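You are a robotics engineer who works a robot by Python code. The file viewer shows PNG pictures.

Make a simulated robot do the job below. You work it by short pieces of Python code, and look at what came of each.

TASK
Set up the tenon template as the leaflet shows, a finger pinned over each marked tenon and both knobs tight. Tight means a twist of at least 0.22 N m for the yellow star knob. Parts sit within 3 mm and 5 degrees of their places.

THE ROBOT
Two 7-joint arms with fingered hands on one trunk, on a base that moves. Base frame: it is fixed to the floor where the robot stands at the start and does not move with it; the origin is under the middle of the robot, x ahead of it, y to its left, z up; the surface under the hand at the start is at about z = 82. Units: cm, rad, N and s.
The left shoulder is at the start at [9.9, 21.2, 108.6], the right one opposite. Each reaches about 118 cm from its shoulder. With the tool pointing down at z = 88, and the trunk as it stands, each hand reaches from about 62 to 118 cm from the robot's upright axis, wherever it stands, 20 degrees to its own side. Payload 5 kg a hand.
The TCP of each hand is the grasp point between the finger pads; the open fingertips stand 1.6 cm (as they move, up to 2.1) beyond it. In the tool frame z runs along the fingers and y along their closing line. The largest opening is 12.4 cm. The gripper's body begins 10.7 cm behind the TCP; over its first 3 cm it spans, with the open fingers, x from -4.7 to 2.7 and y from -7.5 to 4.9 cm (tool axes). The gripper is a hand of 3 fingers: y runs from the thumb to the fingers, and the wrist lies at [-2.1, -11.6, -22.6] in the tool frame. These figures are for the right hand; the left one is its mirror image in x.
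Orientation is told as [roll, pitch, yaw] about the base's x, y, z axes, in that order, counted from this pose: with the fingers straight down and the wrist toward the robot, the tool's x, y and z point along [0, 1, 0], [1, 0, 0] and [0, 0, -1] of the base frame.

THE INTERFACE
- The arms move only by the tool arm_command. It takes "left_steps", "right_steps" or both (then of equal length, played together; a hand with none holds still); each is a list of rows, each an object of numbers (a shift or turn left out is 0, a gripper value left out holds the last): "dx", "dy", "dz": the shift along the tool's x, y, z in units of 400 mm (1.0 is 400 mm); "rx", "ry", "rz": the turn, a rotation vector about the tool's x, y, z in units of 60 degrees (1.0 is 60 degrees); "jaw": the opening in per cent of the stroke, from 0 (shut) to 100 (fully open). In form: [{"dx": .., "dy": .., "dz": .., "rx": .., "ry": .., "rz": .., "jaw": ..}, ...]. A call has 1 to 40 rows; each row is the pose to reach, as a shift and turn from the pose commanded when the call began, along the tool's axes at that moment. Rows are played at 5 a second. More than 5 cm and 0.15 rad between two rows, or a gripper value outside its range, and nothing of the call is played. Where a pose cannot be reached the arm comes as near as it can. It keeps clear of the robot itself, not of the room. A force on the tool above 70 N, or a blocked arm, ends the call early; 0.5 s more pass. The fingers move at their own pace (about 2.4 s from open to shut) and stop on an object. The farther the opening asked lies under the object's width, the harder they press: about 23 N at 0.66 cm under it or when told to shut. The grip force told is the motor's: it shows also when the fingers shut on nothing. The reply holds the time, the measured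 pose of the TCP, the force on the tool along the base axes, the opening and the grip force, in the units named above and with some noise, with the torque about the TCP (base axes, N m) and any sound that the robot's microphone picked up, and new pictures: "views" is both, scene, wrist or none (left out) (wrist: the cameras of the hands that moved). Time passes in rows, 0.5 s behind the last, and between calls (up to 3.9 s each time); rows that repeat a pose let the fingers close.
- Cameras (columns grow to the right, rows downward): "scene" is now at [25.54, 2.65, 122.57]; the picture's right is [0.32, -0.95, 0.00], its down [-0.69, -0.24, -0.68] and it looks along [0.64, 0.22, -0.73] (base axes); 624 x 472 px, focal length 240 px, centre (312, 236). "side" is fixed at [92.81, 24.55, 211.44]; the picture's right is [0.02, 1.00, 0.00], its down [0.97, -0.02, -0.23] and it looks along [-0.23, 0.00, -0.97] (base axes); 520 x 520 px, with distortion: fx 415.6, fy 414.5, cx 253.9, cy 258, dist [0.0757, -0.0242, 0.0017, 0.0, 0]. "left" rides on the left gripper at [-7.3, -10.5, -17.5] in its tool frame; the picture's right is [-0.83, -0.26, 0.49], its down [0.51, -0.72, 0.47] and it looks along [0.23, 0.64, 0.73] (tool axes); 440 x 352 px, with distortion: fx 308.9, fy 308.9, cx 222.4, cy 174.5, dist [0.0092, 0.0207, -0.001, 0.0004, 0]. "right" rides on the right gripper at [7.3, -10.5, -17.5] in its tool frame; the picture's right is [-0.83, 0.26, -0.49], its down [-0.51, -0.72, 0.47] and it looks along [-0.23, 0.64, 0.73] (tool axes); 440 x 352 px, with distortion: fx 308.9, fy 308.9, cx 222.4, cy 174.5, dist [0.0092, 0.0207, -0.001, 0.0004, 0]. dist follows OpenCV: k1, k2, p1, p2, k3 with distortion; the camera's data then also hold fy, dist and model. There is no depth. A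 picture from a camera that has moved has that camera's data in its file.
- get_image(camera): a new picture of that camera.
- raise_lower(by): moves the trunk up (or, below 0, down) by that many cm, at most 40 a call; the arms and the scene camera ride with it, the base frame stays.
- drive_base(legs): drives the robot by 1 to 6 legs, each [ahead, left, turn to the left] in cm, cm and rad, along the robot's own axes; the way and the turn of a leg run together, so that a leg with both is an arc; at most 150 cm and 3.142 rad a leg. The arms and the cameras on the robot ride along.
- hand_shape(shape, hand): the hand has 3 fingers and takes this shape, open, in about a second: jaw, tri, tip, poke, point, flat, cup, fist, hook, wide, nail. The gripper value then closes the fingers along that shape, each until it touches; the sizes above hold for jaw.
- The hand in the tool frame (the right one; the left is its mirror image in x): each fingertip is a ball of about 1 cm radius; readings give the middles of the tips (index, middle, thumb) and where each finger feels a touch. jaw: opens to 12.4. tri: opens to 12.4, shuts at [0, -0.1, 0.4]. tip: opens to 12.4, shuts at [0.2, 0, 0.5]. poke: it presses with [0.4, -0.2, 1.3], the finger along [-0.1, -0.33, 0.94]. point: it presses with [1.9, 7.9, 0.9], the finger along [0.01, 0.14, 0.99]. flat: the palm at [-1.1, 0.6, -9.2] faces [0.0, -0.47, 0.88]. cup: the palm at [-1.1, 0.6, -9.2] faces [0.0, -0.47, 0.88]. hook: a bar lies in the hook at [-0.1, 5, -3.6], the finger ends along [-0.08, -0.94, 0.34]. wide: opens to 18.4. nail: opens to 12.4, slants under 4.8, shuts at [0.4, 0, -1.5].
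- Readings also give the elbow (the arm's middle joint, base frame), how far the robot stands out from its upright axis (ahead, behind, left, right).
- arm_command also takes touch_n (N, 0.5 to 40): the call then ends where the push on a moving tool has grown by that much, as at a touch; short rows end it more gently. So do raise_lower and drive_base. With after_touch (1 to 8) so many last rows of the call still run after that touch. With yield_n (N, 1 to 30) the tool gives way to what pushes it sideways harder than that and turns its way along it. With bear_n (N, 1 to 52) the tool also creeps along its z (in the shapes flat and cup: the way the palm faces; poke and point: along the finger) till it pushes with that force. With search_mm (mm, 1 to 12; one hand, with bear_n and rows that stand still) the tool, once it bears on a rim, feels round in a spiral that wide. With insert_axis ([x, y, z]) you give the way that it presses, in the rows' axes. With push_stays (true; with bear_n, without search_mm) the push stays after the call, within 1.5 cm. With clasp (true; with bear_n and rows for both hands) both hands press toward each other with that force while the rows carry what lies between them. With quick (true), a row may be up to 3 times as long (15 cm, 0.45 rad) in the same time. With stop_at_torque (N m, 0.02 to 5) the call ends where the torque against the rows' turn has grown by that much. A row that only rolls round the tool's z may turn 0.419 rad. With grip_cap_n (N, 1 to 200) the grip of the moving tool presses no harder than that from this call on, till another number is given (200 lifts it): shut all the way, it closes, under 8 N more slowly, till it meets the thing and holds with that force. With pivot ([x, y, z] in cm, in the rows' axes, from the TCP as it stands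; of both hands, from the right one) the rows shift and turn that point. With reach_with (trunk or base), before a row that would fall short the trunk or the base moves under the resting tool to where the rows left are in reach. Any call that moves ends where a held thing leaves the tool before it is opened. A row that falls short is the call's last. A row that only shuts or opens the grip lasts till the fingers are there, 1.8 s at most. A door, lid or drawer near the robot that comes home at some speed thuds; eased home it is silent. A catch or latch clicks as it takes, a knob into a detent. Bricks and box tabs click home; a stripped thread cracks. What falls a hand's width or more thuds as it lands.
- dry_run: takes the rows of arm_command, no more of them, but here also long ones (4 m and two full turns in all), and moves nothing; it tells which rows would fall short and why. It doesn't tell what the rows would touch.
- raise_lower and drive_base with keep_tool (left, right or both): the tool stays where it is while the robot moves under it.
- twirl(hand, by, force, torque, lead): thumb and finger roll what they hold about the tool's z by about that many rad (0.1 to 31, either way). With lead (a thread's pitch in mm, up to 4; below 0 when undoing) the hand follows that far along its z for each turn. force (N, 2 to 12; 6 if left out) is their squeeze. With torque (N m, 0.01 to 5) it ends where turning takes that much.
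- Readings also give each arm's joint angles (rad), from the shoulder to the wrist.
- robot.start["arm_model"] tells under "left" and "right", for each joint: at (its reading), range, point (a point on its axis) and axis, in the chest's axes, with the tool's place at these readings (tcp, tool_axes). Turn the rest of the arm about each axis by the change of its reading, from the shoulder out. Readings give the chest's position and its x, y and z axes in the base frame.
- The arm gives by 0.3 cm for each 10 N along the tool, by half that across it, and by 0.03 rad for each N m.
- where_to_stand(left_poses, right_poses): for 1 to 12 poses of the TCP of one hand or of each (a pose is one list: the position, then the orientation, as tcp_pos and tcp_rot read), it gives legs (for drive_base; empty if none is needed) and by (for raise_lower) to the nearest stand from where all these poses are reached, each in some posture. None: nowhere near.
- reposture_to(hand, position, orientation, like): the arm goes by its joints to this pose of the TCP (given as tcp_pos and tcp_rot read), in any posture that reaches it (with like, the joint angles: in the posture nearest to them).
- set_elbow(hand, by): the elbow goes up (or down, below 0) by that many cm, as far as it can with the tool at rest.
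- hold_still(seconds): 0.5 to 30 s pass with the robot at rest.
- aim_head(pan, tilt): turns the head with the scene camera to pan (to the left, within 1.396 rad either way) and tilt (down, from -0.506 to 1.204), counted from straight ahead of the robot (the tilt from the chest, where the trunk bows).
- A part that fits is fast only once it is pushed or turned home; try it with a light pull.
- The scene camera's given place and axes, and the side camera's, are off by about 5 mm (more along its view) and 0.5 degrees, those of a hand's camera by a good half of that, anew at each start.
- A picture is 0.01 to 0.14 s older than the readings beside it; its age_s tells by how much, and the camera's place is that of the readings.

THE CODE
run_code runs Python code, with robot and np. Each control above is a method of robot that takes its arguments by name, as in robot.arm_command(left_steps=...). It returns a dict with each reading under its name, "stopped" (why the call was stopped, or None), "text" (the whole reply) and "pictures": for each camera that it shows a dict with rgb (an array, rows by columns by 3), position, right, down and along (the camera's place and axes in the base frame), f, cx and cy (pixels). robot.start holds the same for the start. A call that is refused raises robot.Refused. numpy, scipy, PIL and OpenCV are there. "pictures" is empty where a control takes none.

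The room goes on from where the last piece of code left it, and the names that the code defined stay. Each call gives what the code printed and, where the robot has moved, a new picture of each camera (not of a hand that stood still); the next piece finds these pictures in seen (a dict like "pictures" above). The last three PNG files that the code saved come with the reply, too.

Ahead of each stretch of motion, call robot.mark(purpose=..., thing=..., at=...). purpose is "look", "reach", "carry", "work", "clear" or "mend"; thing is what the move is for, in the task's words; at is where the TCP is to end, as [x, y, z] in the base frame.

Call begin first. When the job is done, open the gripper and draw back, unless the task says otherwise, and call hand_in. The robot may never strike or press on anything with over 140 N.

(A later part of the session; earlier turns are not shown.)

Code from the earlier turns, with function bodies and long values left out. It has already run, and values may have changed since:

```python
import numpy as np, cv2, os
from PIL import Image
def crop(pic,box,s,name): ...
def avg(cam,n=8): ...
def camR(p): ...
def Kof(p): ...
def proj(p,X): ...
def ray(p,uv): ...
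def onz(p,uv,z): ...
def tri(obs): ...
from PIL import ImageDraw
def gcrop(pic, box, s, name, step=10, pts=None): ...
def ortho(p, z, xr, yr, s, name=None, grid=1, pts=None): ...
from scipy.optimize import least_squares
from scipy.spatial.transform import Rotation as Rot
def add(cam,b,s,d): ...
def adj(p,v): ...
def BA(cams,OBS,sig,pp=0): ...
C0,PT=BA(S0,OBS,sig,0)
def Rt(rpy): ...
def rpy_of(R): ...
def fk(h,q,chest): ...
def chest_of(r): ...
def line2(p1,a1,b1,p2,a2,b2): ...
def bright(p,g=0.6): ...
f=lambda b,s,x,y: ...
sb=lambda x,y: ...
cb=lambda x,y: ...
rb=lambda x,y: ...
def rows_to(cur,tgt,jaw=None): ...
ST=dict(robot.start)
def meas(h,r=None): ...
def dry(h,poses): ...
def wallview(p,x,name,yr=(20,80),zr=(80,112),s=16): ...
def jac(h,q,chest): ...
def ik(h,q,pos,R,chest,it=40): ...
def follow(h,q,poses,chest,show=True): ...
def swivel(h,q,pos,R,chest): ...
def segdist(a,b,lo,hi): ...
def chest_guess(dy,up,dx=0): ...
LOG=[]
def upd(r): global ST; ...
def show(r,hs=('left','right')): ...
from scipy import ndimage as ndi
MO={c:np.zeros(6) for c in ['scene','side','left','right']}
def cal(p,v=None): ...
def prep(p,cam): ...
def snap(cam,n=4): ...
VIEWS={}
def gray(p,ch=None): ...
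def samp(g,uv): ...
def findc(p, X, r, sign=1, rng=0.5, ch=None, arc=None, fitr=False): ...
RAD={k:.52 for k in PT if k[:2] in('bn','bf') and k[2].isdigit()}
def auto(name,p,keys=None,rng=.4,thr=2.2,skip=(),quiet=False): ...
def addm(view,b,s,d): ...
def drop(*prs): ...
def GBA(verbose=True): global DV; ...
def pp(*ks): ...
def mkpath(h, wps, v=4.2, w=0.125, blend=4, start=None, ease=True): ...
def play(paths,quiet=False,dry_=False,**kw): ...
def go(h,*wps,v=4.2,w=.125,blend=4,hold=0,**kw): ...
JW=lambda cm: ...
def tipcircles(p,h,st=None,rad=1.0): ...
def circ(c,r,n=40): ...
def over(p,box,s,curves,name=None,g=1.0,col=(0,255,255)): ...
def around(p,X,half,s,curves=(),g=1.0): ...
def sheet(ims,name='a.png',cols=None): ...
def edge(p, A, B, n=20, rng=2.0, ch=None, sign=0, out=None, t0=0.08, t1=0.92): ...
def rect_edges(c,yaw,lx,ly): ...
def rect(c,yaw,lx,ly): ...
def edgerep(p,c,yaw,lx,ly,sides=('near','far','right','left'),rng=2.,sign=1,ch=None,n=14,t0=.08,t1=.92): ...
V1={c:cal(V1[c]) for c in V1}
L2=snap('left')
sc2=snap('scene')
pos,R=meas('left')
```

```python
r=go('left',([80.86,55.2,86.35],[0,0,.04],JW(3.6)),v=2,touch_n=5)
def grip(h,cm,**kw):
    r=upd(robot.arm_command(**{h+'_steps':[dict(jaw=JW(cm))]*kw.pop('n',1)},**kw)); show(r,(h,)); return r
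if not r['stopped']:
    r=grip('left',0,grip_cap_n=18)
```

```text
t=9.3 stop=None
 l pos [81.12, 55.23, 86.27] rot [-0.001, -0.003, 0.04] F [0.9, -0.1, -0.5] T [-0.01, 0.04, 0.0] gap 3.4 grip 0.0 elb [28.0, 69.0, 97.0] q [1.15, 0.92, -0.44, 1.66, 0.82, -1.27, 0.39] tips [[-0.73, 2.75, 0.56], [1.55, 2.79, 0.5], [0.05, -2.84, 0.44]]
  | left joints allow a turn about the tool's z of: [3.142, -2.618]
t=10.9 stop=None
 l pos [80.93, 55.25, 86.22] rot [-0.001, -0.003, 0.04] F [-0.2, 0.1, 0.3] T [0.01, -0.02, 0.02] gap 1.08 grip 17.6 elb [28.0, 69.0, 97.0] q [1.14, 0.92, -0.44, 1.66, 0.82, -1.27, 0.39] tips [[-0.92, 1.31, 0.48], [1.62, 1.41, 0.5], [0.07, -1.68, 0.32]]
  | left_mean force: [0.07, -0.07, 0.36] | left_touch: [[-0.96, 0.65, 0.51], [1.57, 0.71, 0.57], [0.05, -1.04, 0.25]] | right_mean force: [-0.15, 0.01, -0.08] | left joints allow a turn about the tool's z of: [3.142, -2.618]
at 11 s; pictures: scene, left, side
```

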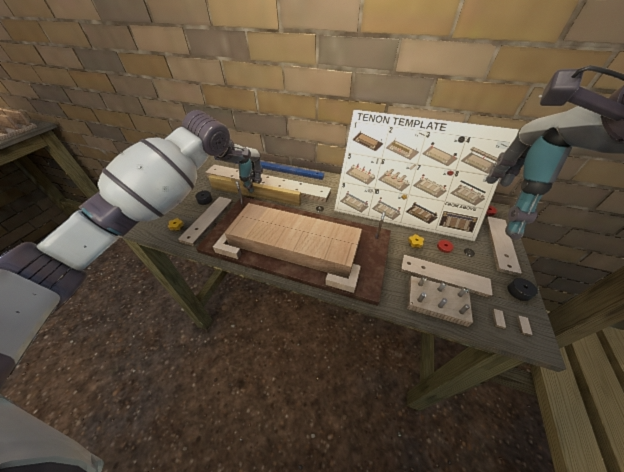

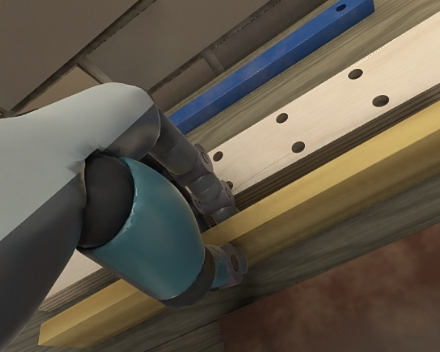

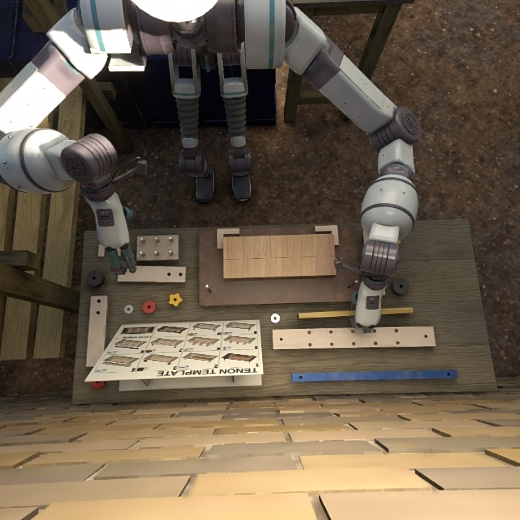

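```python
L3=snap('left',3); auto('left3',L3,keys=['bf0','bf1','bn0','bn1','blueR'],rng=.4)
edgerep(L3,[80.8,55.3,86.75],.04,1.6,34,sides=('near','far','left'))
wp=[([80.9,55.25,100.5],[0,0,.04]),([66,42,100.5],[0,0,.02]),([55.7,32.85,98],[0,0,.007]),([55.7,32.85,94],[0,0,.007])]
print(go('left',*wp,([55.9,32.85,89],[0,0,.007]),dry_=True))
robot.mark(purpose='carry',thing='yellow strip',at=[55.9,32.85,90])
r=go('left',*wp,v=3.6,hold=1)
L4=snap('left'); sd4=snap('side'); sc4=snap('scene')
sheet([over(L4,(0,0,440,352),2.2,[rect([63.2,32.9,88.75],.007,13,34)],g=.8),over(sd4,(205,205,350,290),7,[])])
```

```text
left3 bf0(0.15,0.01|9.9) bf1(0.15,0.00|9.2) bn0(0.13,0.02|9.6) bn1(0.15,0.01|8.9) blueR(0.15,0.01|5.2)
   left near [-0.04  0.09  0.14  0.03  0.07  0.   -0.07 -0.13  0.08] g1
   left far [ 0.11  0.14 -0.14  0.07  0.02 -0.01] g2
   left left [0.21 0.21 0.24 0.23] g41
every row is in reach
t=14.6 stop=None
 l pos [55.77, 32.83, 94.37] rot [-0.004, -0.001, 0.01] F [-0.1, -0.1, -1.1] T [0.0, 0.01, -0.01] gap 1.04 grip 18.3 elb [25.0, 70.0, 97.0] q [1.06, 0.96, -0.48, 2.48, 0.74, -1.74, 0.98] tips [[-0.84, 1.33, 0.5], [1.57, 1.31, 0.5], [0.07, -1.68, 0.32]]
  | left_touch: [[-0.79, 0.66, 0.5], [1.47, 0.59, 0.51], [0.06, -0.95, 0.29]] | left joints allow a turn about the tool's z of: [4.363, -1.571]
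at 15 s; pictures: scene, left, side
```

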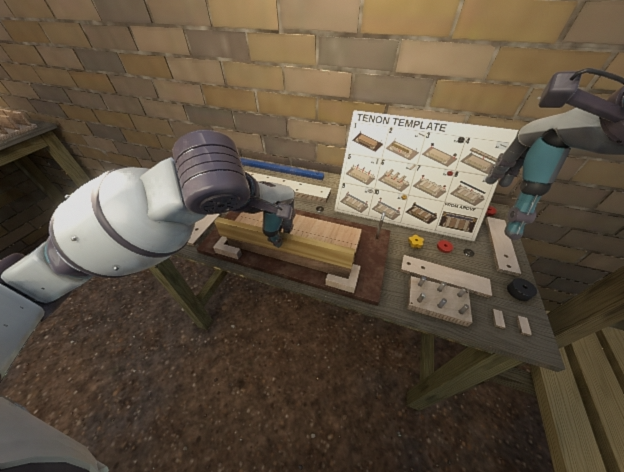

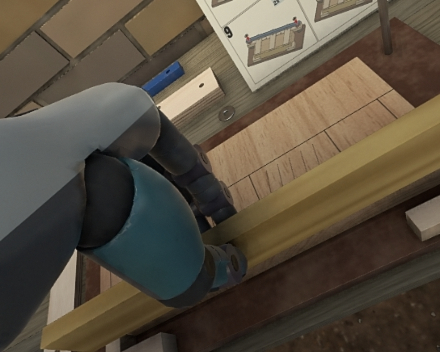

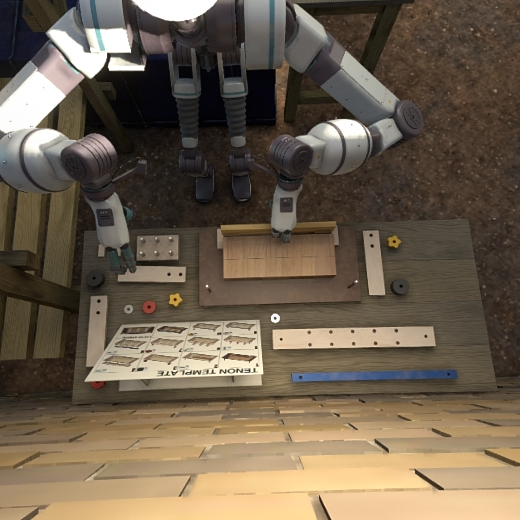

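```python
print(os.getcwd(),os.listdir('.')[:20])
c=np.array([55.6,32.9,94.9])
sheet([over(L4,(0,0,440,352),2.2,[rect([63.2,32.9,88.75],.007,13,34),rect(c,.01,1.6,34),rect(c-[0,0,5],.01,1.6,34)],g=.8),over(sd4,(205,205,350,290),7,[rect(c,.01,1.6,34)])],'s1.png')
print(L4['position'],L4['raw'][0],L4['age_s'])
print('strip')
for p in (sd4,L4): edgerep(p,c,.01,1.6,34)
print('workpiece')
for p in (sd4,L4): edgerep(p,[63.17,32.93,88.75],.007,13,34,sides=('far','right','left'))
```

```text
/workdir/runs/start0 ['now.json', '.link', '.new', 'a.png', '.mark', 'c.png', '.shown', 'printed.txt', 'pics', 'b.png']
[ 45.51  25.42 111.81] [ 45.4   25.31 111.85] 0.108
strip
   side near [-0.02  0.05  0.06  0.03  0.   -0.02 -0.5  -0.02 -0.06  0.09  0.08  0.    0.02] g48
   side far [-0.05  0.02 -0.08 -0.08 -0.02  0.03  0.39  0.    0.05 -0.05 -0.05  0.02] g34
   side right [0.12 0.12 0.12 0.1  0.1 ] g58
   side left [-0.23 -0.25 -0.25 -0.23 -0.16] g41
   left near [-0.11  0.12 -0.12 -0.03 -0.1  -0.11 -0.05 -0.04] g15
   left far [ 0.13  0.1   0.11  0.12  0.1  -0.05  0.    0.12] g2
workpiece
   side far [-0.02  0.03 -0.02 -0.09 -0.03  0.02  0.02  0.    0.02 -0.02  0.03  0.08 -0.02 -0.06] g73
   side right [-0.2  -0.12 -0.09 -0.03 -0.03 -0.03 -0.05 -0.03 -0.03 -0.02 -0.02 -0.05 -0.06] g51
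   side left [-0.49 -0.34 -0.4  -0.31  0.12  0.08  0.06  0.03 -0.02 -0.05  0.03  0.05 -0.   -0.02] g29
   left far [-0.13 -0.12 -0.11 -0.11 -0.1  -0.11 -0.09 -0.11  0.11 -0.04] g69
   left right [ 0.09 -0.14 -0.15 -0.15 -0.15 -0.15 -0.15 -0.16 -0.15 -0.17] g70
   left left [-0.09 -0.17 -0.21  0.02  0.01 -0.    0.03 -0.16 -0.2   0.31 -0.14 -0.18] g2
at 15 s; pictures: none, as the robot has not moved
```

```python
c=np.array([55.6,32.72,94.9])
over(L4,(0,0,440,352),2.6,[rect([63.17,32.93,88.75],.007,13,34),rect(c,.01,1.6,33.9),rect(c-[0,0,5],.01,1.6,33.9)],'a.png',g=.7)
sheet([around(sd4,[56,17,90],16,16,[rect(c,.01,1.6,33.9)]),around(sd4,[56,49,90],16,16,[rect(c,.01,1.6,33.9)]),around(sc4,[56,17,90],16,16,[rect(c,.01,1.6,33.9),rect(c-[0,0,5],.01,1.6,33.9)],.8),around(sc4,[56,49,90],16,16,[rect(c,.01,1.6,33.9),rect(c-[0,0,5],.01,1.6,33.9)],.8)],'b.png',2)
```

```text
at 15 s; pictures: a.png, b.png
```

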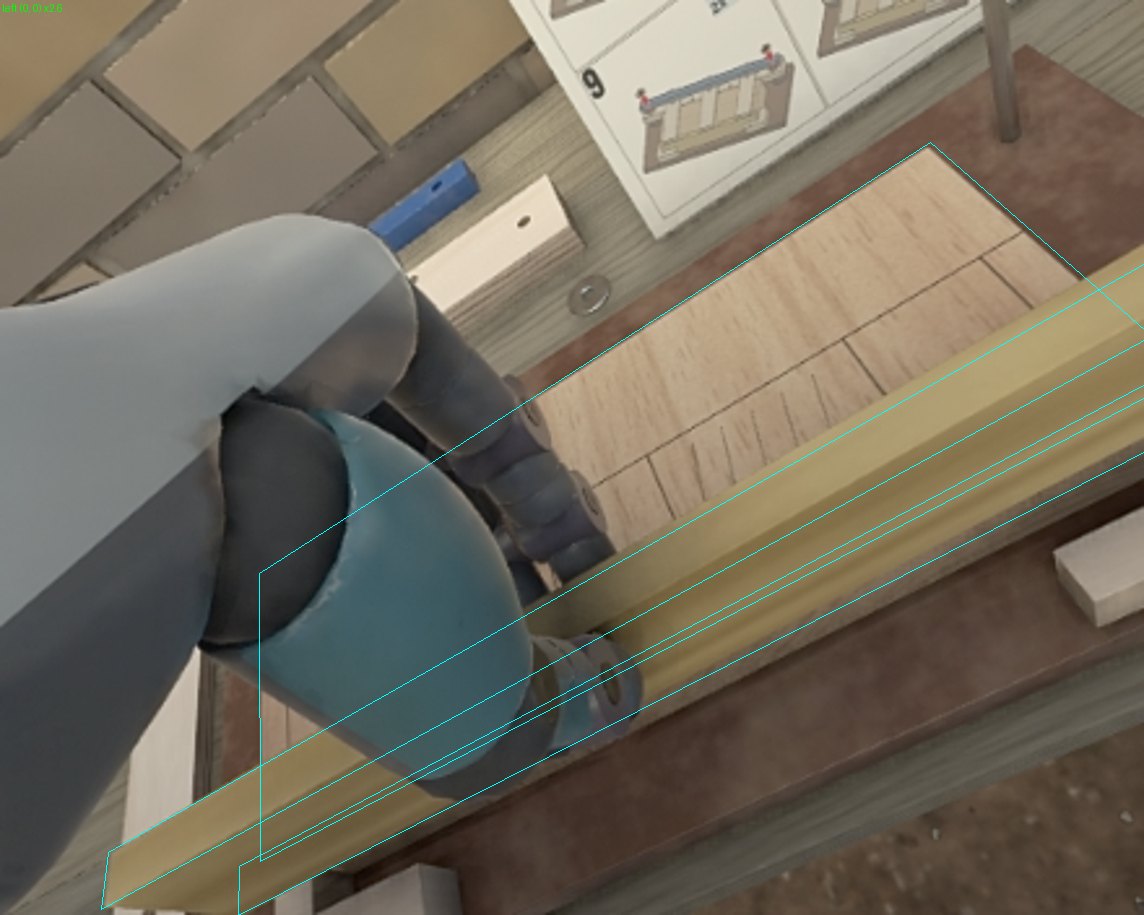

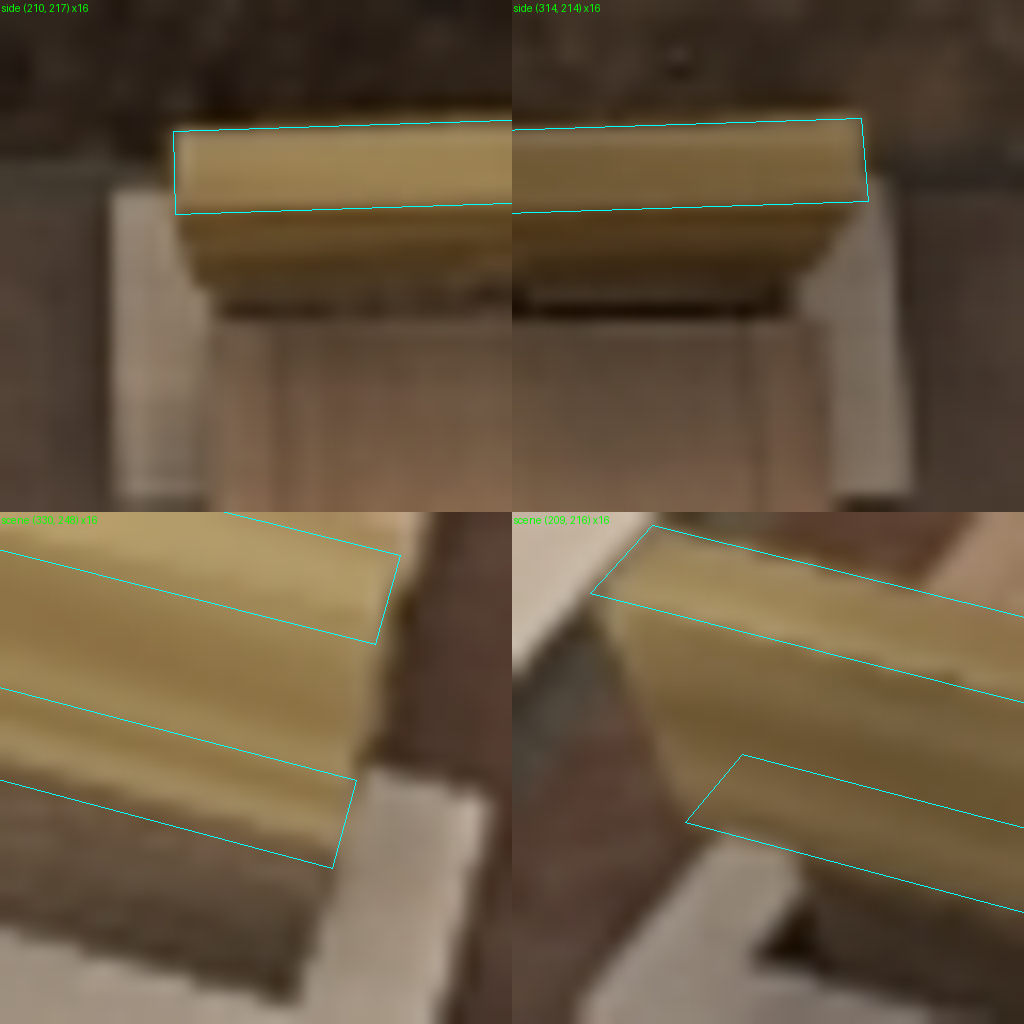

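```python
def splines(p):
    if 'spl' not in p: p['spl']=[ndi.spline_filter(p['f32'][...,k],3) for k in range(3)]
    return p['spl']
def cedge(p,X,T,rng):
    # colour edge search for points X with tangents T; gives pixel, normal, strength
    G=splines(p); H,W=G[0].shape; u=proj(p,X); d=proj(p,X+T*.05)-u; d/=np.linalg.norm(d,axis=1,keepdims=True); nr=np.c_[-d[:,1],d[:,0]]
    s=np.arange(-rng-.7,rng+.701,.1)
    pr=0
    for k in(-.8,0,.8):
        q=(u+k*d)[:,None,:]+s[None,:,None]*nr[:,None,:]
        pr=pr+np.stack([samp(g,q.reshape(-1,2)).reshape(len(u),-1) for g in G],-1)/3
    gr=np.linalg.norm(pr[:,10:]-pr[:,:-10],axis=2); i=np.argmax(gr[:,1:-1],1)+1; a=np.arange(len(u))
    y0,y1,y2=gr[a,i-1],gr[a,i],gr[a,i+1]; ok=(y1>=y0)&(y1>=y2)&(u[:,0]>3)&(u[:,0]<W-4)&(u[:,1]>3)&(u[:,1]<H-4)&((X-p['position'])@p['along']>3)
    off=s[i+5]+.1*np.clip(.5*(y0-y2)/np.minimum(y0-2*y1+y2,-1e-6),-.5,.5)
    return u+off[:,None]*nr,nr,y1*ok
def box_samples(p,c,R,dm,step=1.,which=None):
    X=[];T=[]; cl=R.T@(p['position']-c); hd=np.array(dm)/2
    for a in range(3):
        b,e=[k for k in range(3) if k!=a]
        for sb_ in(-1,1):
            for se in(-1,1):
                vb=sb_*cl[b]>hd[b]; ve=se*cl[e]>hd[e]
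                if not(vb or ve): continue
                n=max(3,min(24,int(dm[a]/step))); q=np.zeros((n,3)); q[:,a]=np.linspace(-1,1,n+2)[1:-1]; q[:,b]=sb_; q[:,e]=se
                if which: q=q[[bool(which(p['cam'],x,a)) for x in q]]
                X.append(q); T.append(np.tile(np.eye(3)[a],(len(q),1)))
    return np.concatenate(X),np.concatenate(T)
def handmask(p,X,hands):
    ok=np.ones(len(X),bool); o=p['position']; d=X-o; L=np.linalg.norm(d,axis=1); d=d/L[:,None]
    for h in hands:
        pos,R=meas(h,p['st']); m=1 if h=='right' else -1; tp=np.array(ST[h+'_fingertips']); caps=[]
        for t,b in zip(tp[:2],([1.2*m,3.5,-9],[-2.2*m,3.5,-9])): caps+=[(t,[t[0],t[1]+2,-4],1.3),([t[0],t[1]+2,-4],b,1.5)]
        caps+=[(tp[2],[0,min(-4.5,tp[2][1]-1.5),-5],1.6),([0,-4.6,-5],[0,-3.8,-11],2.5),([-.7*m,2,-11],[-2*m,-12,-23],4.2)]
        for a,b,rr in caps:
            for t in np.linspace(0,1,8):
                c=pos+R@(np.array(a)*(1-t)+np.array(b)*t)-o; al=d@c
                ok&=~((np.linalg.norm(c-al[:,None]*d,axis=1)<rr)&(al<L+.5)&(al>0))
    return ok
def fitbox(views,c,rpy,dm,sg=(1,1,1,.05,.05,.05,.01,.01,.01),hands=('left','right'),which=None,rngs=(3,2,1.3,1.),gmin=9):
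    x=np.r_[c,rpy,dm].astype(float); x0=x.copy()
    for rng in rngs:
        R=Rot.from_euler('xyz',x[3:6]).as_matrix(); D=[]
        for p in views:
            q,T=box_samples(p,x[:3],R,x[6:],which=which); X=x[:3]+(q*x[6:]/2)@R.T
            u,nr,g=cedge(p,X,T@R.T,rng*(1.6 if p['cam'] in('left','right') else 1)); ok=(g>gmin)&handmask(p,X,hands); D.append((p,q[ok],u[ok],nr[ok],np.minimum(1,g[ok]/30)))
        def res(x,parts=False):
            R=Rot.from_euler('xyz',x[3:6]).as_matrix()
            r=[((proj(p,x[:3]+(q*x[6:]/2)@R.T)-u)*nr).sum(1)*w/.3 for p,q,u,nr,w in D if len(q)]
            return r if parts else np.concatenate(r+[(x-x0)/np.array(sg)])
        x=least_squares(res,x,loss='cauchy').x
    print('box c',x[:3],'rpy',x[3:6].round(4).tolist(),'dim',x[6:],[(len(r),round(float(np.median(abs(r))*.3),2)) for r in res(x,True)])
    return x
def boxlines(x):
    R=Rot.from_euler('xyz',x[3:6]).as_matrix(); sq=np.array([[-1,-1],[-1,1],[1,1],[1,-1],[-1,-1]])
    return [x[:3]+(np.c_[sq,np.full(5,z)]*x[6:]/2)@R.T for z in(1,-1)]
auto('scene4',sc4,quiet=True); auto('left4',L4,keys=['barR','blueR'])
addm('left4',(0,0),2.6,dict(wpfr=(927,147),basefr=(1028,45),barfr=(548,174),washL=(589,294)))
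GBA(); L4=cal(L4); sc4=cal(sc4); sd4=cal(sd4); V1={c:cal(V1[c]) for c in V1}; print(DV['left4'],DV['left3'],DV['scene4'])
top=lambda cam,q,a: q[2]==1
WP=fitbox([V1['side'],V1['scene'],cal(VIEWS['scene0']),V1['left']],[63.17,32.93,86.2],[0,0,.007],[13,34,5.1],sg=(1,1,1,.002,.002,.05,.2,.2,.001),which=top,hands=()) if 0 else None
for v in VIEWS.values(): v.setdefault('st',robot.start)
WP=fitbox([V1['side'],V1['scene'],cal(VIEWS['scene0']),V1['left']],[63.17,32.93,86.2],[0,0,.007],[13,34,5.1],sg=(1,1,1,.002,.002,.05,.2,.2,.001),which=top,hands=())
S_=fitbox([V1['side'],V1['scene'],cal(VIEWS['scene0']),V1['left'],cal(L2)],[80.85,55.3,84.3],[0,0,.04],[1.6,34,5],sg=(1,1,1,.002,.002,.05,.2,.2,.3),hands=('left',))
SH=fitbox([sd4,sc4,L4],[55.6,32.72,92.45],[-.01,0,.01],S_[6:])
print(ST['left_tcp_pos'],ST['left_tcp_rot'])
sheet([around(sd4,[56,17,90],16,12,boxlines(SH)),around(sd4,[56,49,90],16,12,boxlines(SH)),around(sc4,[56,17,91],16,12,boxlines(SH),.8),around(sc4,[56,49,91],16,12,boxlines(SH),.8)],'b.png',4)
```

```text
left4 barR(-0.17,-0.03|8.5) blueR(-0.35,-0.11|4.5)
scene [-0.42  0.2   0.75] [-0.38  0.25  0.04] +- [0.23 0.25 0.22]
side [ 0.    0.33 -0.58] [-0.16 -0.13 -0.17] +- [0.29 0.39 0.25]
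left [-0.11 -0.01  0.1 ] [ 0.04  0.35 -0.31] +- [0.22 0.21 0.21]
right [ 0.44  0.37 -0.13] [-0.19 -0.13 -0.  ] +- [0.26 0.26 0.2 ]
cost 50 n 632 bad [('scene4', 'redB', 3.6)] abs sd [0.23 0.24 0.26]
[-0.02 -0.01 -0.01 -0.    0.    0.  ] [ 0.02  0.04 -0.    0.   -0.   -0.  ] [-0.   -0.   -0.01 -0.    0.    0.  ]
box c [63.28 33.01 86.18] rpy [0.003, -0.0055, 0.0057] dim [13.03 34.09  5.1 ] [(74, 0.1), (74, 0.07), (74, 0.06), (8, 0.06)]
box c [80.87 55.25 84.84] rpy [0.0045, 0.059, 0.0378] dim [ 1.56 33.89  4.28] [(89, 0.13), (81, 0.2), (83, 0.24), (70, 0.5), (39, 0.22)]
box c [55.73 32.71 92.63] rpy [-0.013, 0.0098, 0.0146] dim [ 1.57 33.89  4.96] [(65, 0.12), (77, 0.19), (39, 0.09)]
[55.77, 32.83, 94.37] [-0.004, -0.001, 0.01]
at 15 s; pictures: b.png
```

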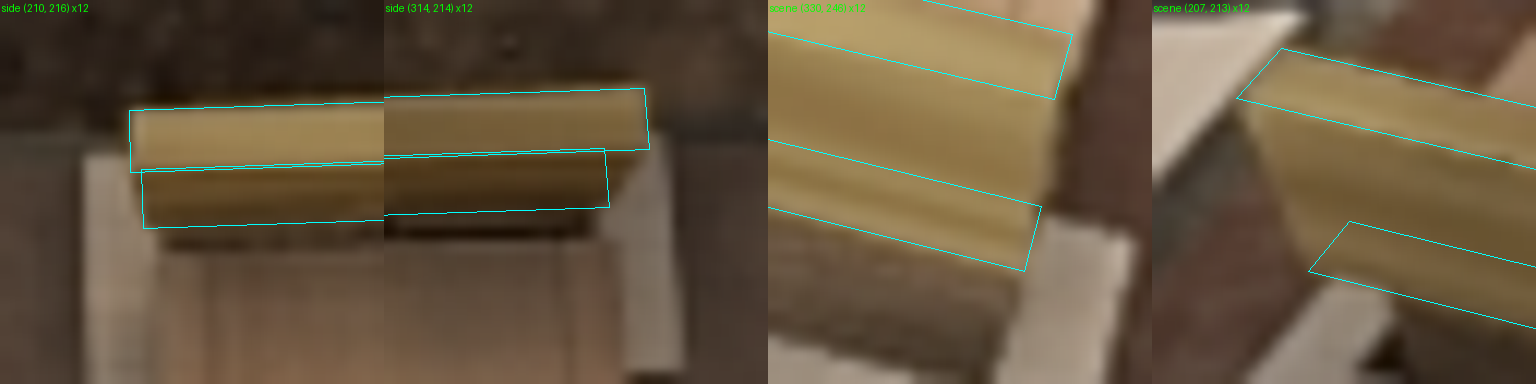

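```python
drop(('scene4','redB'))
r=go('left',([55.7,33.1,92.6],[.011,-.008,.001]),([55.88,33.1,90.9],[.011,-.008,.001]),v=1.2,blend=.6,hold=2,touch_n=4)
L5=snap('left'); sd5=snap('side'); sc5=snap('scene')
SH=fitbox([sd5,sc5,L5],[55.85,33.0,89.15],[.002,0,.006],[1.57,33.89,5.0])
sheet([around(sd5,[56,17,88],14,14,boxlines(SH)),around(sd5,[56,49,88],14,14,boxlines(SH)),around(sc5,[56,17,88],14,14,[],.8),around(sc5,[56,49,88],14,14,[],.8)],'b.png',4)
around(L5,[56,49,88],(70,50),7,boxlines(SH),.7).save('a.png')
```

```text
t=16.6 stop=None
 l pos [55.87, 33.15, 90.69] rot [0.008, -0.012, 0.001] F [-0.6, 0.9, -0.4] T [0.0, 0.01, -0.01] gap 1.04 grip 17.9 elb [23.0, 70.0, 96.0] q [0.98, 0.98, -0.51, 2.48, 0.65, -1.66, 0.96] tips [[-0.84, 1.33, 0.5], [1.62, 1.3, 0.49], [-0.15, -1.83, 0.3]]
  | left_mean force: [-0.3, -0.36, -1.49] | left_touch: [[-0.73, 0.57, 0.51], [1.49, 0.53, 0.59], [-0.09, -1.07, 0.31]] | right_mean force: [-0.43, 0.16, -0.41] | left joints allow a turn about the tool's z of: [4.363, -1.571]
box c [55.68 33.04 89.14] rpy [0.0105, 0.0523, 0.013] dim [ 1.63 33.9   4.41] [(68, 0.18), (64, 0.22), (39, 0.07)]
at 17 s; pictures: scene, left, side, b.png, a.png
```

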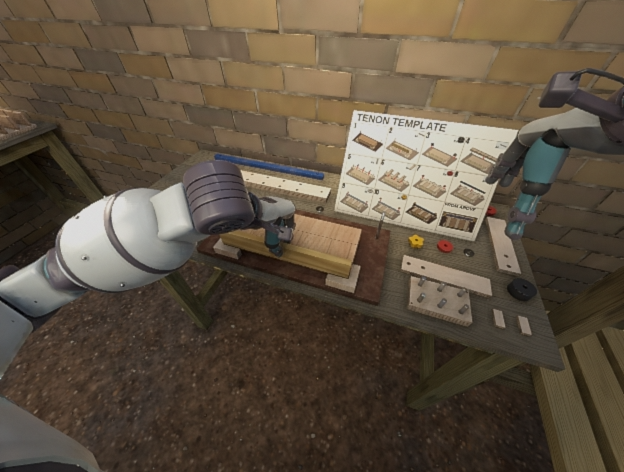

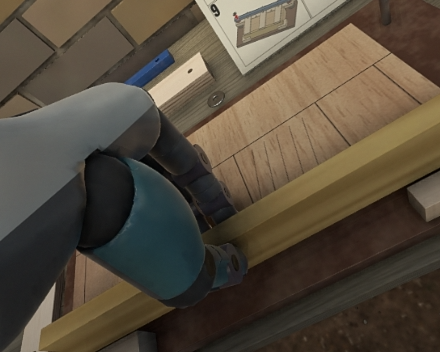

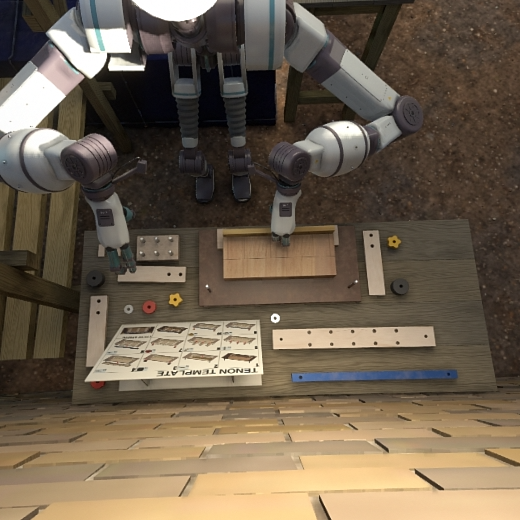

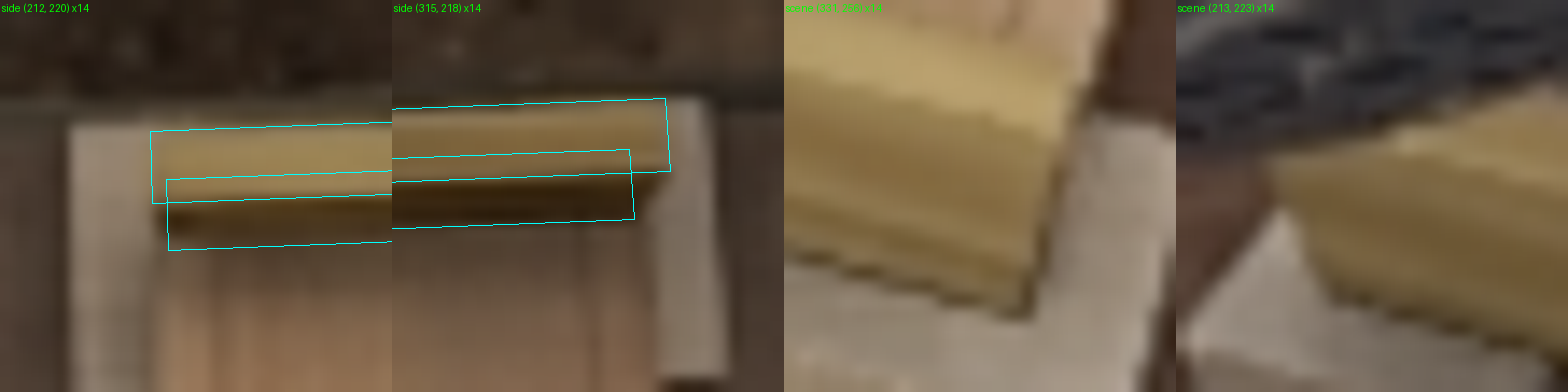

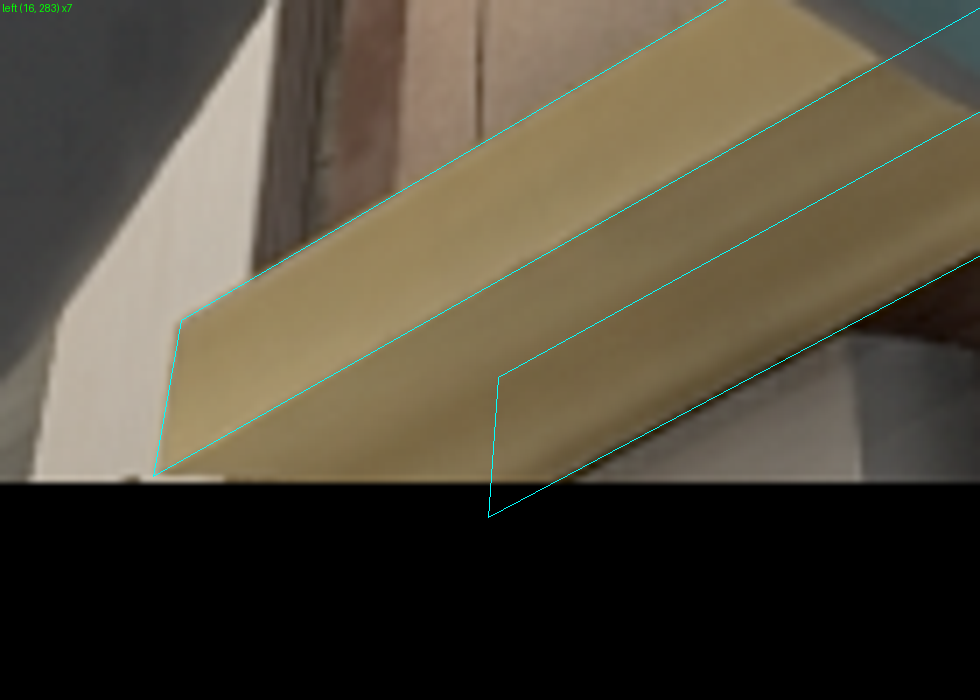

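```python
MNT={}
for h in('left','right'):
    pos,R=meas(h,robot.start); c,M=VIEWS[h+'0']['raw']; MNT[h]=(R.T@(c-pos),M@R)
def tcp_from(p):
    c,M=p['raw']; t,Mm=MNT[p['cam']]; R=M.T@Mm; return c-R@t,R
def now(h):
    p=prep(robot.get_image(camera=h)['pictures'][h],h); pos,R=tcp_from(p)
    ST[h+'_tcp_pos']=pos.round(3).tolist(); ST[h+'_tcp_rot']=rpy_of(R).round(5).tolist(); return pos,rpy_of(R)
for p in (L2,L3,L4,L5): a,b=tcp_from(p); print(a,rpy_of(b).round(4).tolist(),p['st']['left_tcp_pos'],p['st']['left_tcp_rot'])
print(now('left'), ST['chest position'])
def robust(r): return np.sign(r)*np.sqrt(np.log1p(r*r))
def fitbox(views,c,rpy,dm,sg=(1,1,1,.05,.05,.05,.01,.01,.01),hands=('left','right'),which=None,rngs=(3,2,1.3,1.),gmin=9):
    x=np.r_[c,rpy,dm].astype(float); x0=x.copy()
    for rng in rngs:
        R=Rot.from_euler('xyz',x[3:6]).as_matrix(); D=[]
        for p in views:
            q,T=box_samples(p,x[:3],R,x[6:],which=which); X=x[:3]+(q*x[6:]/2)@R.T
            u,nr,g=cedge(p,X,T@R.T,rng*(1.6 if p['cam'] in('left','right') else 1)); ok=(g>gmin)&handmask(p,X,hands); D.append((p,q[ok],u[ok],nr[ok],np.minimum(1,g[ok]/30)))
        def res(x,parts=False):
            R=Rot.from_euler('xyz',x[3:6]).as_matrix()
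            r=[((proj(p,x[:3]+(q*x[6:]/2)@R.T)-u)*nr).sum(1)*w/.3 for p,q,u,nr,w in D if len(q)]
            return r if parts else np.concatenate([robust(a)*.6 for a in r]+[(x-x0)/np.array(sg)])
        x=least_squares(res,x).x
    print('box c',x[:3],'rpy',x[3:6].round(4).tolist(),'dim',x[6:],[(len(r),round(float(np.median(abs(r))*.3),2)) for r in res(x,True)])
    return x
L5=snap('left'); sd5=snap('side'); sc5=snap('scene')
SH=fitbox([sd5,sc5,L5],[55.85,33.0,88.95],[.002,0,.006],[1.57,33.89,5.0])
WP=fitbox([sd5,sc5,L5],[63.28,33.0,86.2],[0.003,0,.006],[13,34.05,5.1],sg=(1,1,1,.005,.005,.05,.01,.01,.001),which=lambda cam,q,a:q[2]==1 and q[0]>-.6)
```

```text
[80.85 55.12 92.11] [0.0023, 0.0025, 0.0359] [80.99, 55.18, 92.17] [0.003, 0.002, 0.036]
[80.97 55.22 86.18] [-0.0004, -0.0046, 0.0405] [80.93, 55.25, 86.22] [-0.001, -0.003, 0.04]
[55.73 32.7  94.27] [-0.0044, 0.0023, 0.0104] [55.77, 32.83, 94.37] [-0.004, -0.001, 0.01]
[55.78 33.04 90.51] [0.0103, -0.0116, 0.001] [55.87, 33.15, 90.69] [0.008, -0.012, 0.001]
(array([55.78, 33.04, 90.51]), array([ 0.01, -0.01,  0.  ])) [6.17, 10.44, 121.04]
box c [55.82 33.   88.84] rpy [0.0124, -0.0081, 0.0133] dim [ 1.57 33.89  5.  ] [(54, 0.17), (67, 0.16), (42, 0.06)]
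box c [63.32 33.07 86.05] rpy [0.0057, -0.0047, 0.0102] dim [13.   34.05  5.1 ] [(46, 0.2), (24, 0.27), (24, 0.08)]
at 17 s; pictures: none, as the robot has not moved
```

```python
p0,e0=now('left'); e1=e0+[-.007,.003,-.005]
r=go('left',(p0+[.13,.03,0],e1),(p0+[.15,.03,-.9],e1),v=.22,blend=0,hold=2,touch_n=3)
print(now('left'))
L5=snap('left'); sd5=snap('side'); sc5=snap('scene')
SH=fitbox([sd5,sc5,L5],[55.9,33.0,ST['left_tcp_pos'][2]-1.67],[.004,0,.008],[1.57,33.89,5.0],which=lambda cam,q,a:q[2]>-.9)
sheet([around(sd5,[56,17,88],14,14),around(sd5,[56,49,88],14,14),around(sc5,[56,17,87],14,14,[],.8),around(sc5,[56,49,87],14,14,[],.8)],'b.png',4)
```

```text
t=18.1 stop=stopped in row 5 (left hand): the force on the tool changed by as much as was asked; the commanded pose now lies on the row's line, as far along as the tool got
 l pos [55.94, 33.03, 90.42] rot [0.005, -0.005, 0.001] F [-0.6, 0.2, 0.1] T [-0.01, -0.01, -0.03] gap 1.05 grip 17.8 elb [23.0, 70.0, 96.0] q [0.98, 0.97, -0.51, 2.47, 0.66, -1.66, 0.96] tips [[-0.84, 1.33, 0.5], [1.62, 1.3, 0.49], [-0.15, -1.83, 0.3]]
  | left_touch: [[-0.82, 0.7, 0.55], [1.54, 0.62, 0.41], [-0.14, -1.01, 0.29]] | left joints allow a turn about the tool's z of: [4.189, -1.571] | stopped in row 5 (left hand): the force on the tool changed by as much as was asked; the commanded pose now lies on the row's line, as far along as the tool got
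(array([55.77, 33.01, 90.33]), array([ 0.01, -0.  ,  0.  ]))
box c [55.83 33.05 88.61] rpy [0.0101, -0.0091, 0.0156] dim [ 1.57 33.89  5.  ] [(48, 0.16), (45, 0.14), (28, 0.09)]
at 18 s; pictures: scene, side, b.png
```

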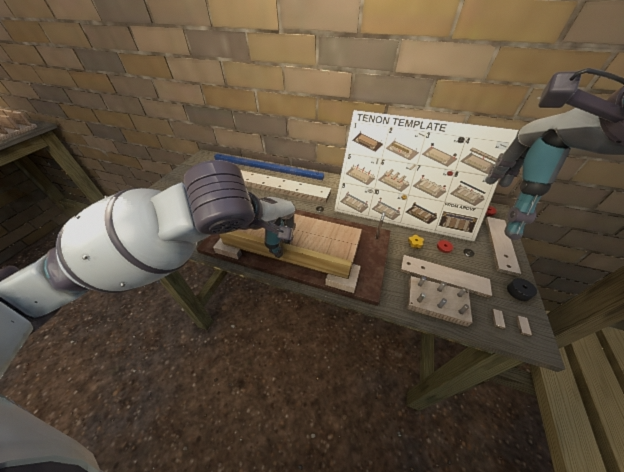

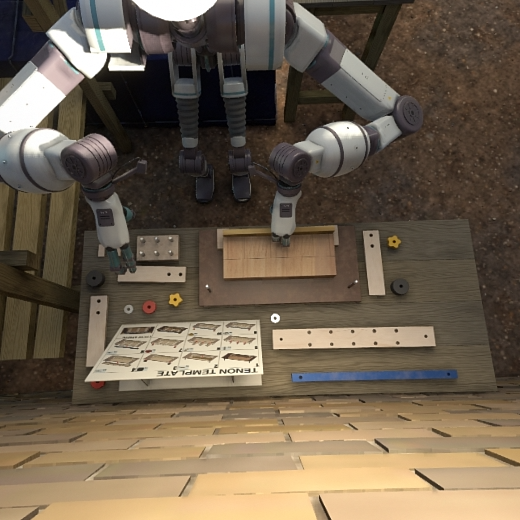

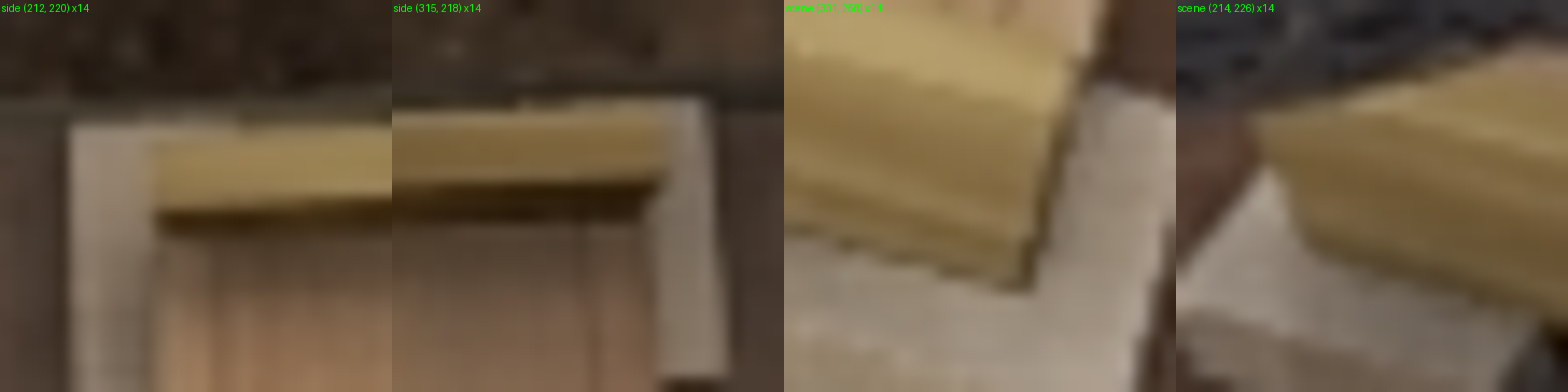

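```python
for l in LOG: print(l['clock'],l['right_tcp_pos'],l['right_tcp_rot'],l['chest position'],l['robot x, y, heading'],np.round(fk('right',l['right_joint angles'],chest_of(l))[0],2),np.round(fk('left',l['left_joint angles'],chest_of(l))[0],2),l['left_tcp_pos'])
for i in range(3): print(now('right')[0],now('left')[0])
for p in (sd5,):
    edgerep(p,[55.83,33.05,91.11],.0156,1.57,33.89,sides=('near','far'),n=24,t0=.02,t1=.98,ch=[.6,.6,-1.2],sign=0)
    edgerep(V1['side'],[63.28,33.01,88.73],.0057,13.03,34.09,sides=('near','far'),n=24,t0=.02,t1=.98)
```

```text
2.0 [63.27, -6.4, 109.06] [-0.001, 0.0, 0.002] [8.23, 10.53, 109.72] [0.11, 10.11, 0.001] [ 63.19  -6.19 109.03] [ 73.03  55.67 119.25] [73.07, 55.36, 119.35]
4.2 [63.15, -6.43, 108.94] [-0.001, 0.0, 0.002] [6.15, 10.31, 121.03] [0.11, 10.12, 0.001] [ 63.2   -6.43 109.07] [ 73.04  55.44 119.24] [72.99, 55.5, 119.19]
6.5 [63.19, -6.42, 108.98] [-0.001, 0.0, 0.002] [6.27, 10.29, 120.97] [0.11, 10.12, 0.001] [ 63.29  -6.49 109.12] [81.04 55.15 92.13] [80.99, 55.18, 92.17]
9.3 [63.2, -6.42, 108.98] [-0.001, 0.0, 0.002] [6.27, 10.29, 120.97] [0.11, 10.13, 0.001] [ 63.29  -6.49 109.12] [81.12 55.13 86.37] [81.12, 55.23, 86.27]
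10.9 [63.19, -6.41, 108.98] [-0.001, 0.0, 0.002] [6.27, 10.3, 120.97] [0.11, 10.13, 0.001] [ 63.29  -6.48 109.12] [81.04 55.32 86.26] [80.93, 55.25, 86.22]
14.6 [63.19, -6.43, 108.99] [-0.001, 0.0, 0.002] [6.17, 10.43, 121.04] [0.11, 10.12, -0.001] [ 63.23  -6.27 109.03] [55.8  32.88 94.3 ] [55.77, 32.83, 94.37]
16.6 [63.19, -6.42, 108.99] [-0.001, 0.0, 0.002] [6.17, 10.44, 121.04] [0.11, 10.12, 0.001] [ 63.21  -6.3  109.02] [55.88 33.18 90.61] [55.87, 33.15, 90.69]
18.1 [63.17, -6.42, 108.99] [-0.001, 0.0, 0.002] [6.15, 10.44, 121.04] [0.11, 10.12, 0.001] [ 63.19  -6.3  109.03] [55.89 33.19 90.35] [55.94, 33.03, 90.42]
[ 63.17  -6.29 109.05] [55.77 33.01 90.33]
[ 63.17  -6.29 109.05] [55.77 33.01 90.33]
[ 63.17  -6.29 109.05] [55.77 33.01 90.33]
   side near [-0.    0.11  0.1   0.05  0.03  0.03  0.05  0.03 -0.05 -0.03 -0.06 -0.35  0.13 -0.49 -0.51 -0.05 -0.06 -0.03  0.02  0.03 -0.   -0.02 -0.  ] g15
   side far [ 0.09  0.13  0.02 -0.    0.05  0.06  0.1   0.05  0.29  0.43  0.48  0.19  0.54 -0.    0.05  0.13  0.1   0.22  0.05  0.05  0.03  0.08] g9
   side near [-0.03 -0.05 -0.02  0.03 -0.    0.02 -0.   -0.02 -0.03 -0.06 -0.1  -0.06  0.03  0.03  0.   -0.03 -0.08 -0.1   0.03  0.08  0.06  0.02 -0.02 -0.05] g53
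   side far [-0.08 -0.05  0.    0.03  0.03 -0.06 -0.09 -0.06 -0.03 -0.    0.02  0.02 -0.    0.   -0.03 -0.03 -0.02  0.02  0.05  0.05 -0.05 -0.09 -0.08 -0.05] g75
at 18 s; pictures: none, as the robot has not moved
```

```python
R5=snap('right')
for p in (V1['right'],R5):
    a,b=tcp_from(p); print(a,rpy_of(b).round(4).tolist(),p['raw'][0],p['st']['right_tcp_pos'])
    p=cal(p); print([(k,findc(p,PT[k],RAD[k],rng=.3)[1].round(2).tolist(),(findc(p,PT[k],RAD[k],rng=.3)[0]-PT[k])[:2].round(2).tolist()) for k in ['fA1','fA2','knobR']])
print(open('now.json').read()[:600]); print(os.listdir('pics')[-6:])
```

```text
[ 63.15  -6.3  109.  ] [0.0003, 0.0015, 0.0017] [ 52.75   1.03 126.54] [63.15, -6.43, 108.94]
[('fA1', [78.4, 244.47], [0.03, 0.02]), ('fA2', [103.04, 257.73], [0.01, 0.0]), ('knobR', [118.95, 197.98], [0.03, 0.02])]
[ 63.17  -6.29 109.05] [0.0008, 0.0009, 0.0016] [ 52.76   1.03 126.58] [63.166, -6.292, 109.047]
[('fA1', [78.25, 245.28], [-0.02, -0.0]), ('fA2', [102.9, 258.42], [-0.03, -0.01]), ('knobR', [118.8, 198.66], [-0.01, 0.01])]
{"scene": "pics/168_scene", "right": "pics/168_right", "left": "pics/168_left", "side": "pics/168_side"}
['160_side.png', '000_right.json', '000_side.png', '031_right.json', '061_left.png', '084_left.png']
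at 18 s; pictures: none, as the robot has not moved
```

```python
def fromreading(p,st):
    h=p['cam']; pos,R=meas(h,st); t,Mm=MNT[h]; q=dict(p); q['raw']=(pos+R@t,Mm@R.T); return q
L5['st']=LOG[-1]; R5['st']=LOG[-1]
auto('left5',L5,keys=['barR','blueR'],quiet=True); auto('right5',R5,keys=['fA1','fA2','knobR','redA'],quiet=True)
keep=({k:v.copy() for k,v in PT.items()},{k:v.copy() for k,v in MO.items()},dict(VIEWS))
GBA(); print({k:v[:3].round(2).tolist() for k,v in DV.items() if k[0] in 'lr'})
for k,v in list(VIEWS.items()):
    if v['cam'] in('left','right'): VIEWS[k]=fromreading(v,v['st'])
GBA(); print({k:v[:3].round(2).tolist() for k,v in DV.items() if k[0] in 'lr'})
pp('studRt','studLt','barL','barR','wpnl','wpnr','LLin','LRin','stRf','fA1','fC1')
```

```text
scene [-0.46  0.2   0.77] [-0.38  0.24 -0.01] +- [0.24 0.24 0.22]
side [-0.07  0.27 -0.6 ] [-0.12 -0.18 -0.22] +- [0.29 0.38 0.25]
left [-0.14 -0.03  0.12] [ 0.02  0.35 -0.39] +- [0.23 0.21 0.21]
right [ 0.39  0.32 -0.12] [-0.12 -0.16 -0.04] +- [0.26 0.26 0.2 ]
cost 50 n 654 bad [('scene4', 'bf4', 3.6)] abs sd [0.23 0.24 0.26]
{'left0': [0.01, 0.01, -0.01], 'left1': [0.01, 0.01, -0.0], 'left2': [-0.03, -0.03, 0.06], 'left3': [0.01, 0.05, 0.0], 'left4': [-0.02, 0.0, -0.01], 'left5': [0.0, -0.05, -0.01], 'right0': [0.0, -0.01, -0.01], 'right1': [-0.0, 0.02, -0.0], 'right5': [0.0, -0.01, 0.0]}
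scene [-0.42  0.11  0.88] [-0.38  0.25  0.11] +- [0.21 0.22 0.21]
side [ 0.1   0.18 -0.3 ] [-0.09 -0.09 -0.14] +- [0.28 0.36 0.23]
left [-0.05  0.01  0.07] [ 0.01  0.33 -0.24] +- [0.19 0.2  0.2 ]
right [ 0.22  0.17 -0.13] [-0.17 -0.19  0.06] +- [0.22 0.21 0.2 ]
cost 50 n 654 bad [('scene4', 'bf4', 3.5)] abs sd [0.21 0.21 0.24]
{'left0': [-0.03, 0.01, 0.01], 'left1': [0.01, -0.03, -0.0], 'left2': [0.03, 0.03, -0.01], 'left3': [-0.02, -0.01, 0.01], 'left4': [0.03, 0.01, 0.01], 'left5': [-0.02, -0.01, -0.01], 'right0': [0.08, 0.01, 0.01], 'right1': [-0.02, 0.01, -0.01], 'right5': [-0.01, -0.02, -0.0]}
studRt [72.82 11.59 93.39]  studLt [72.59 54.53 93.54]  barL [87.96 75.83 84.54]  barR [88.04 32.92 84.5 ]  wpnl [56.71 49.72 88.94]  wpnr [56.96 16.   88.76]  LLin [55.02 49.89 86.24]  LRin [55.25 15.93 86.2 ]  stRf [82.47 38.33 86.78]  fA1 [67.22  2.18 83.12]  fC1 [55.9  63.05 83.29]
at 18 s; pictures: none, as the robot has not moved
```

```python
upd({**LOG[-1]}); 
def snap(cam,n=4):
    p,r=avg(cam,n); p=prep(p,cam); p['st']={k:ST[k] for k in ST if k.endswith(('tcp_pos','tcp_rot','fingertips'))}
    if cam in('left','right'): p['raw0']=p['raw']; p=fromreading(p,p['st'])
    return cal(p)
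def rel(h,*steps,jaw=None,hold=0,**kw):
    # steps: cumulative (dx,dy,dz[,droll,dpitch,dyaw]) in base axes
    pos,R=meas(h); P_=[]
    for s in steps:
        s=np.r_[s,np.zeros(6-len(s))]; P_.append((pos+s[:3],Rot.from_rotvec(s[3:]).as_matrix()@R,jaw))
    return play({h:P_+[P_[-1]]*hold},**kw)
robot.mark(purpose='work',thing='yellow strip',at=[56.1,33.0,89.9])
r=rel('left',(.1,-.03,.12,0,0,-.005),(.2,-.05,.12,0,0,-.008),hold=2)
```

```text
t=19.0 stop=None
 l pos [56.07, 33.14, 90.5] rot [0.007, -0.004, -0.009] F [-1.5, 0.3, -2.2] T [-0.04, 0.03, -0.02] gap 1.04 grip 18.0 elb [23.0, 70.0, 96.0] q [0.98, 0.97, -0.51, 2.47, 0.66, -1.65, 0.95] tips [[-0.84, 1.33, 0.5], [1.62, 1.3, 0.49], [-0.15, -1.83, 0.3]]
  | left_mean force: [-2.09, 0.54, -1.29] | left_touch: [[-0.83, 0.7, 0.5], [1.56, 0.58, 0.41], [-0.16, -0.9, 0.25]] | right_mean force: [-0.51, -0.46, -0.31] | left joints allow a turn about the tool's z of: [4.189, -1.571]
at 19 s; pictures: scene, side
```

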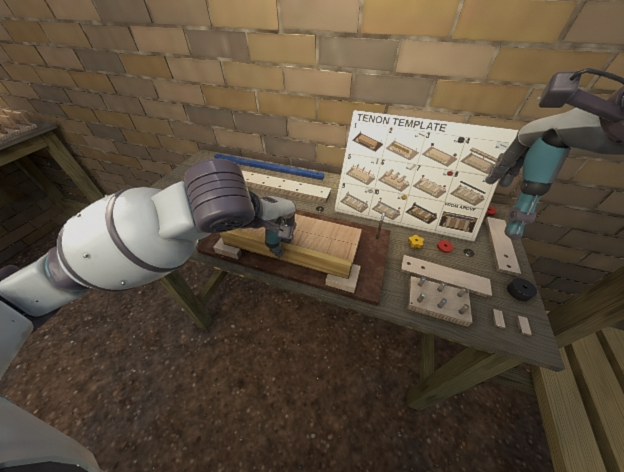

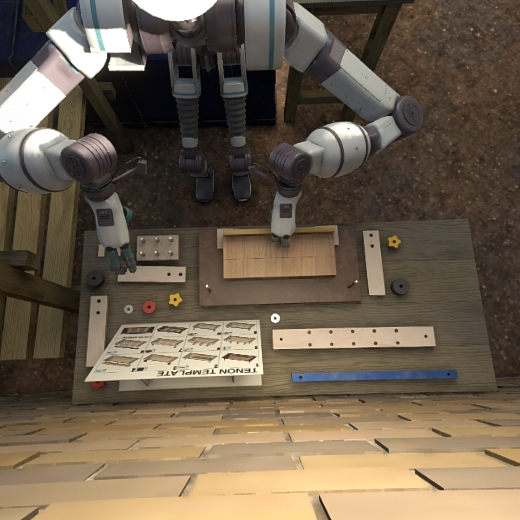

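```python
r=rel('left',(0,-.1,-.1),(0,-.12,-.25),(0,-.12,-.4),(0,-.12,-.55),(0,-.12,-.7),(0,-.12,-.85),(0,-.12,-1.0),hold=2,touch_n=4)
L5=snap('left'); sd5=snap('side'); sc5=snap('scene')
SH=fitbox([sd5,sc5,L5],[55.95,33.0,ST['left_tcp_pos'][2]-1.7],[.004,0,.008],[1.57,33.89,5.0],which=lambda cam,q,a:q[2]>-.9)
sheet([around(sd5,[56,17,88],14,14),around(sd5,[56,49,88],14,14),around(sc5,[56,17,87],14,14,[],.8),around(sc5,[56,49,87],14,14,[],.8)],'b.png',4)
over(L5,(0,150,440,352),3,[],'a.png',.7)
```

```text
t=20.3 stop=stopped in row 4 (left hand): the force on the tool changed by as much as was asked; the commanded pose now lies on the row's line, as far along as the tool got
 l pos [56.12, 32.93, 90.44] rot [0.006, -0.006, -0.007] F [-3.6, 1.2, 0.4] T [0.05, 0.02, 0.01] gap 1.05 grip 18.1 elb [23.0, 70.0, 96.0] q [0.98, 0.97, -0.51, 2.47, 0.66, -1.65, 0.95] tips [[-0.78, 1.23, 0.48], [1.62, 1.3, 0.49], [-0.15, -1.83, 0.3]]
  | left_touch: [[-0.94, 0.61, 0.55], [1.46, 0.52, 0.45], [-0.05, -0.99, 0.42]] | left joints allow a turn about the tool's z of: [4.189, -1.571] | stopped in row 4 (left hand): the force on the tool changed by as much as was asked; the commanded pose now lies on the row's line, as far along as the tool got
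box c [56.02 32.9  88.73] rpy [0.0126, 0.0032, 0.0085] dim [ 1.57 33.89  5.  ] [(45, 0.15), (47, 0.15), (29, 0.08)]
at 20 s; pictures: scene, side, b.png, a.png
```

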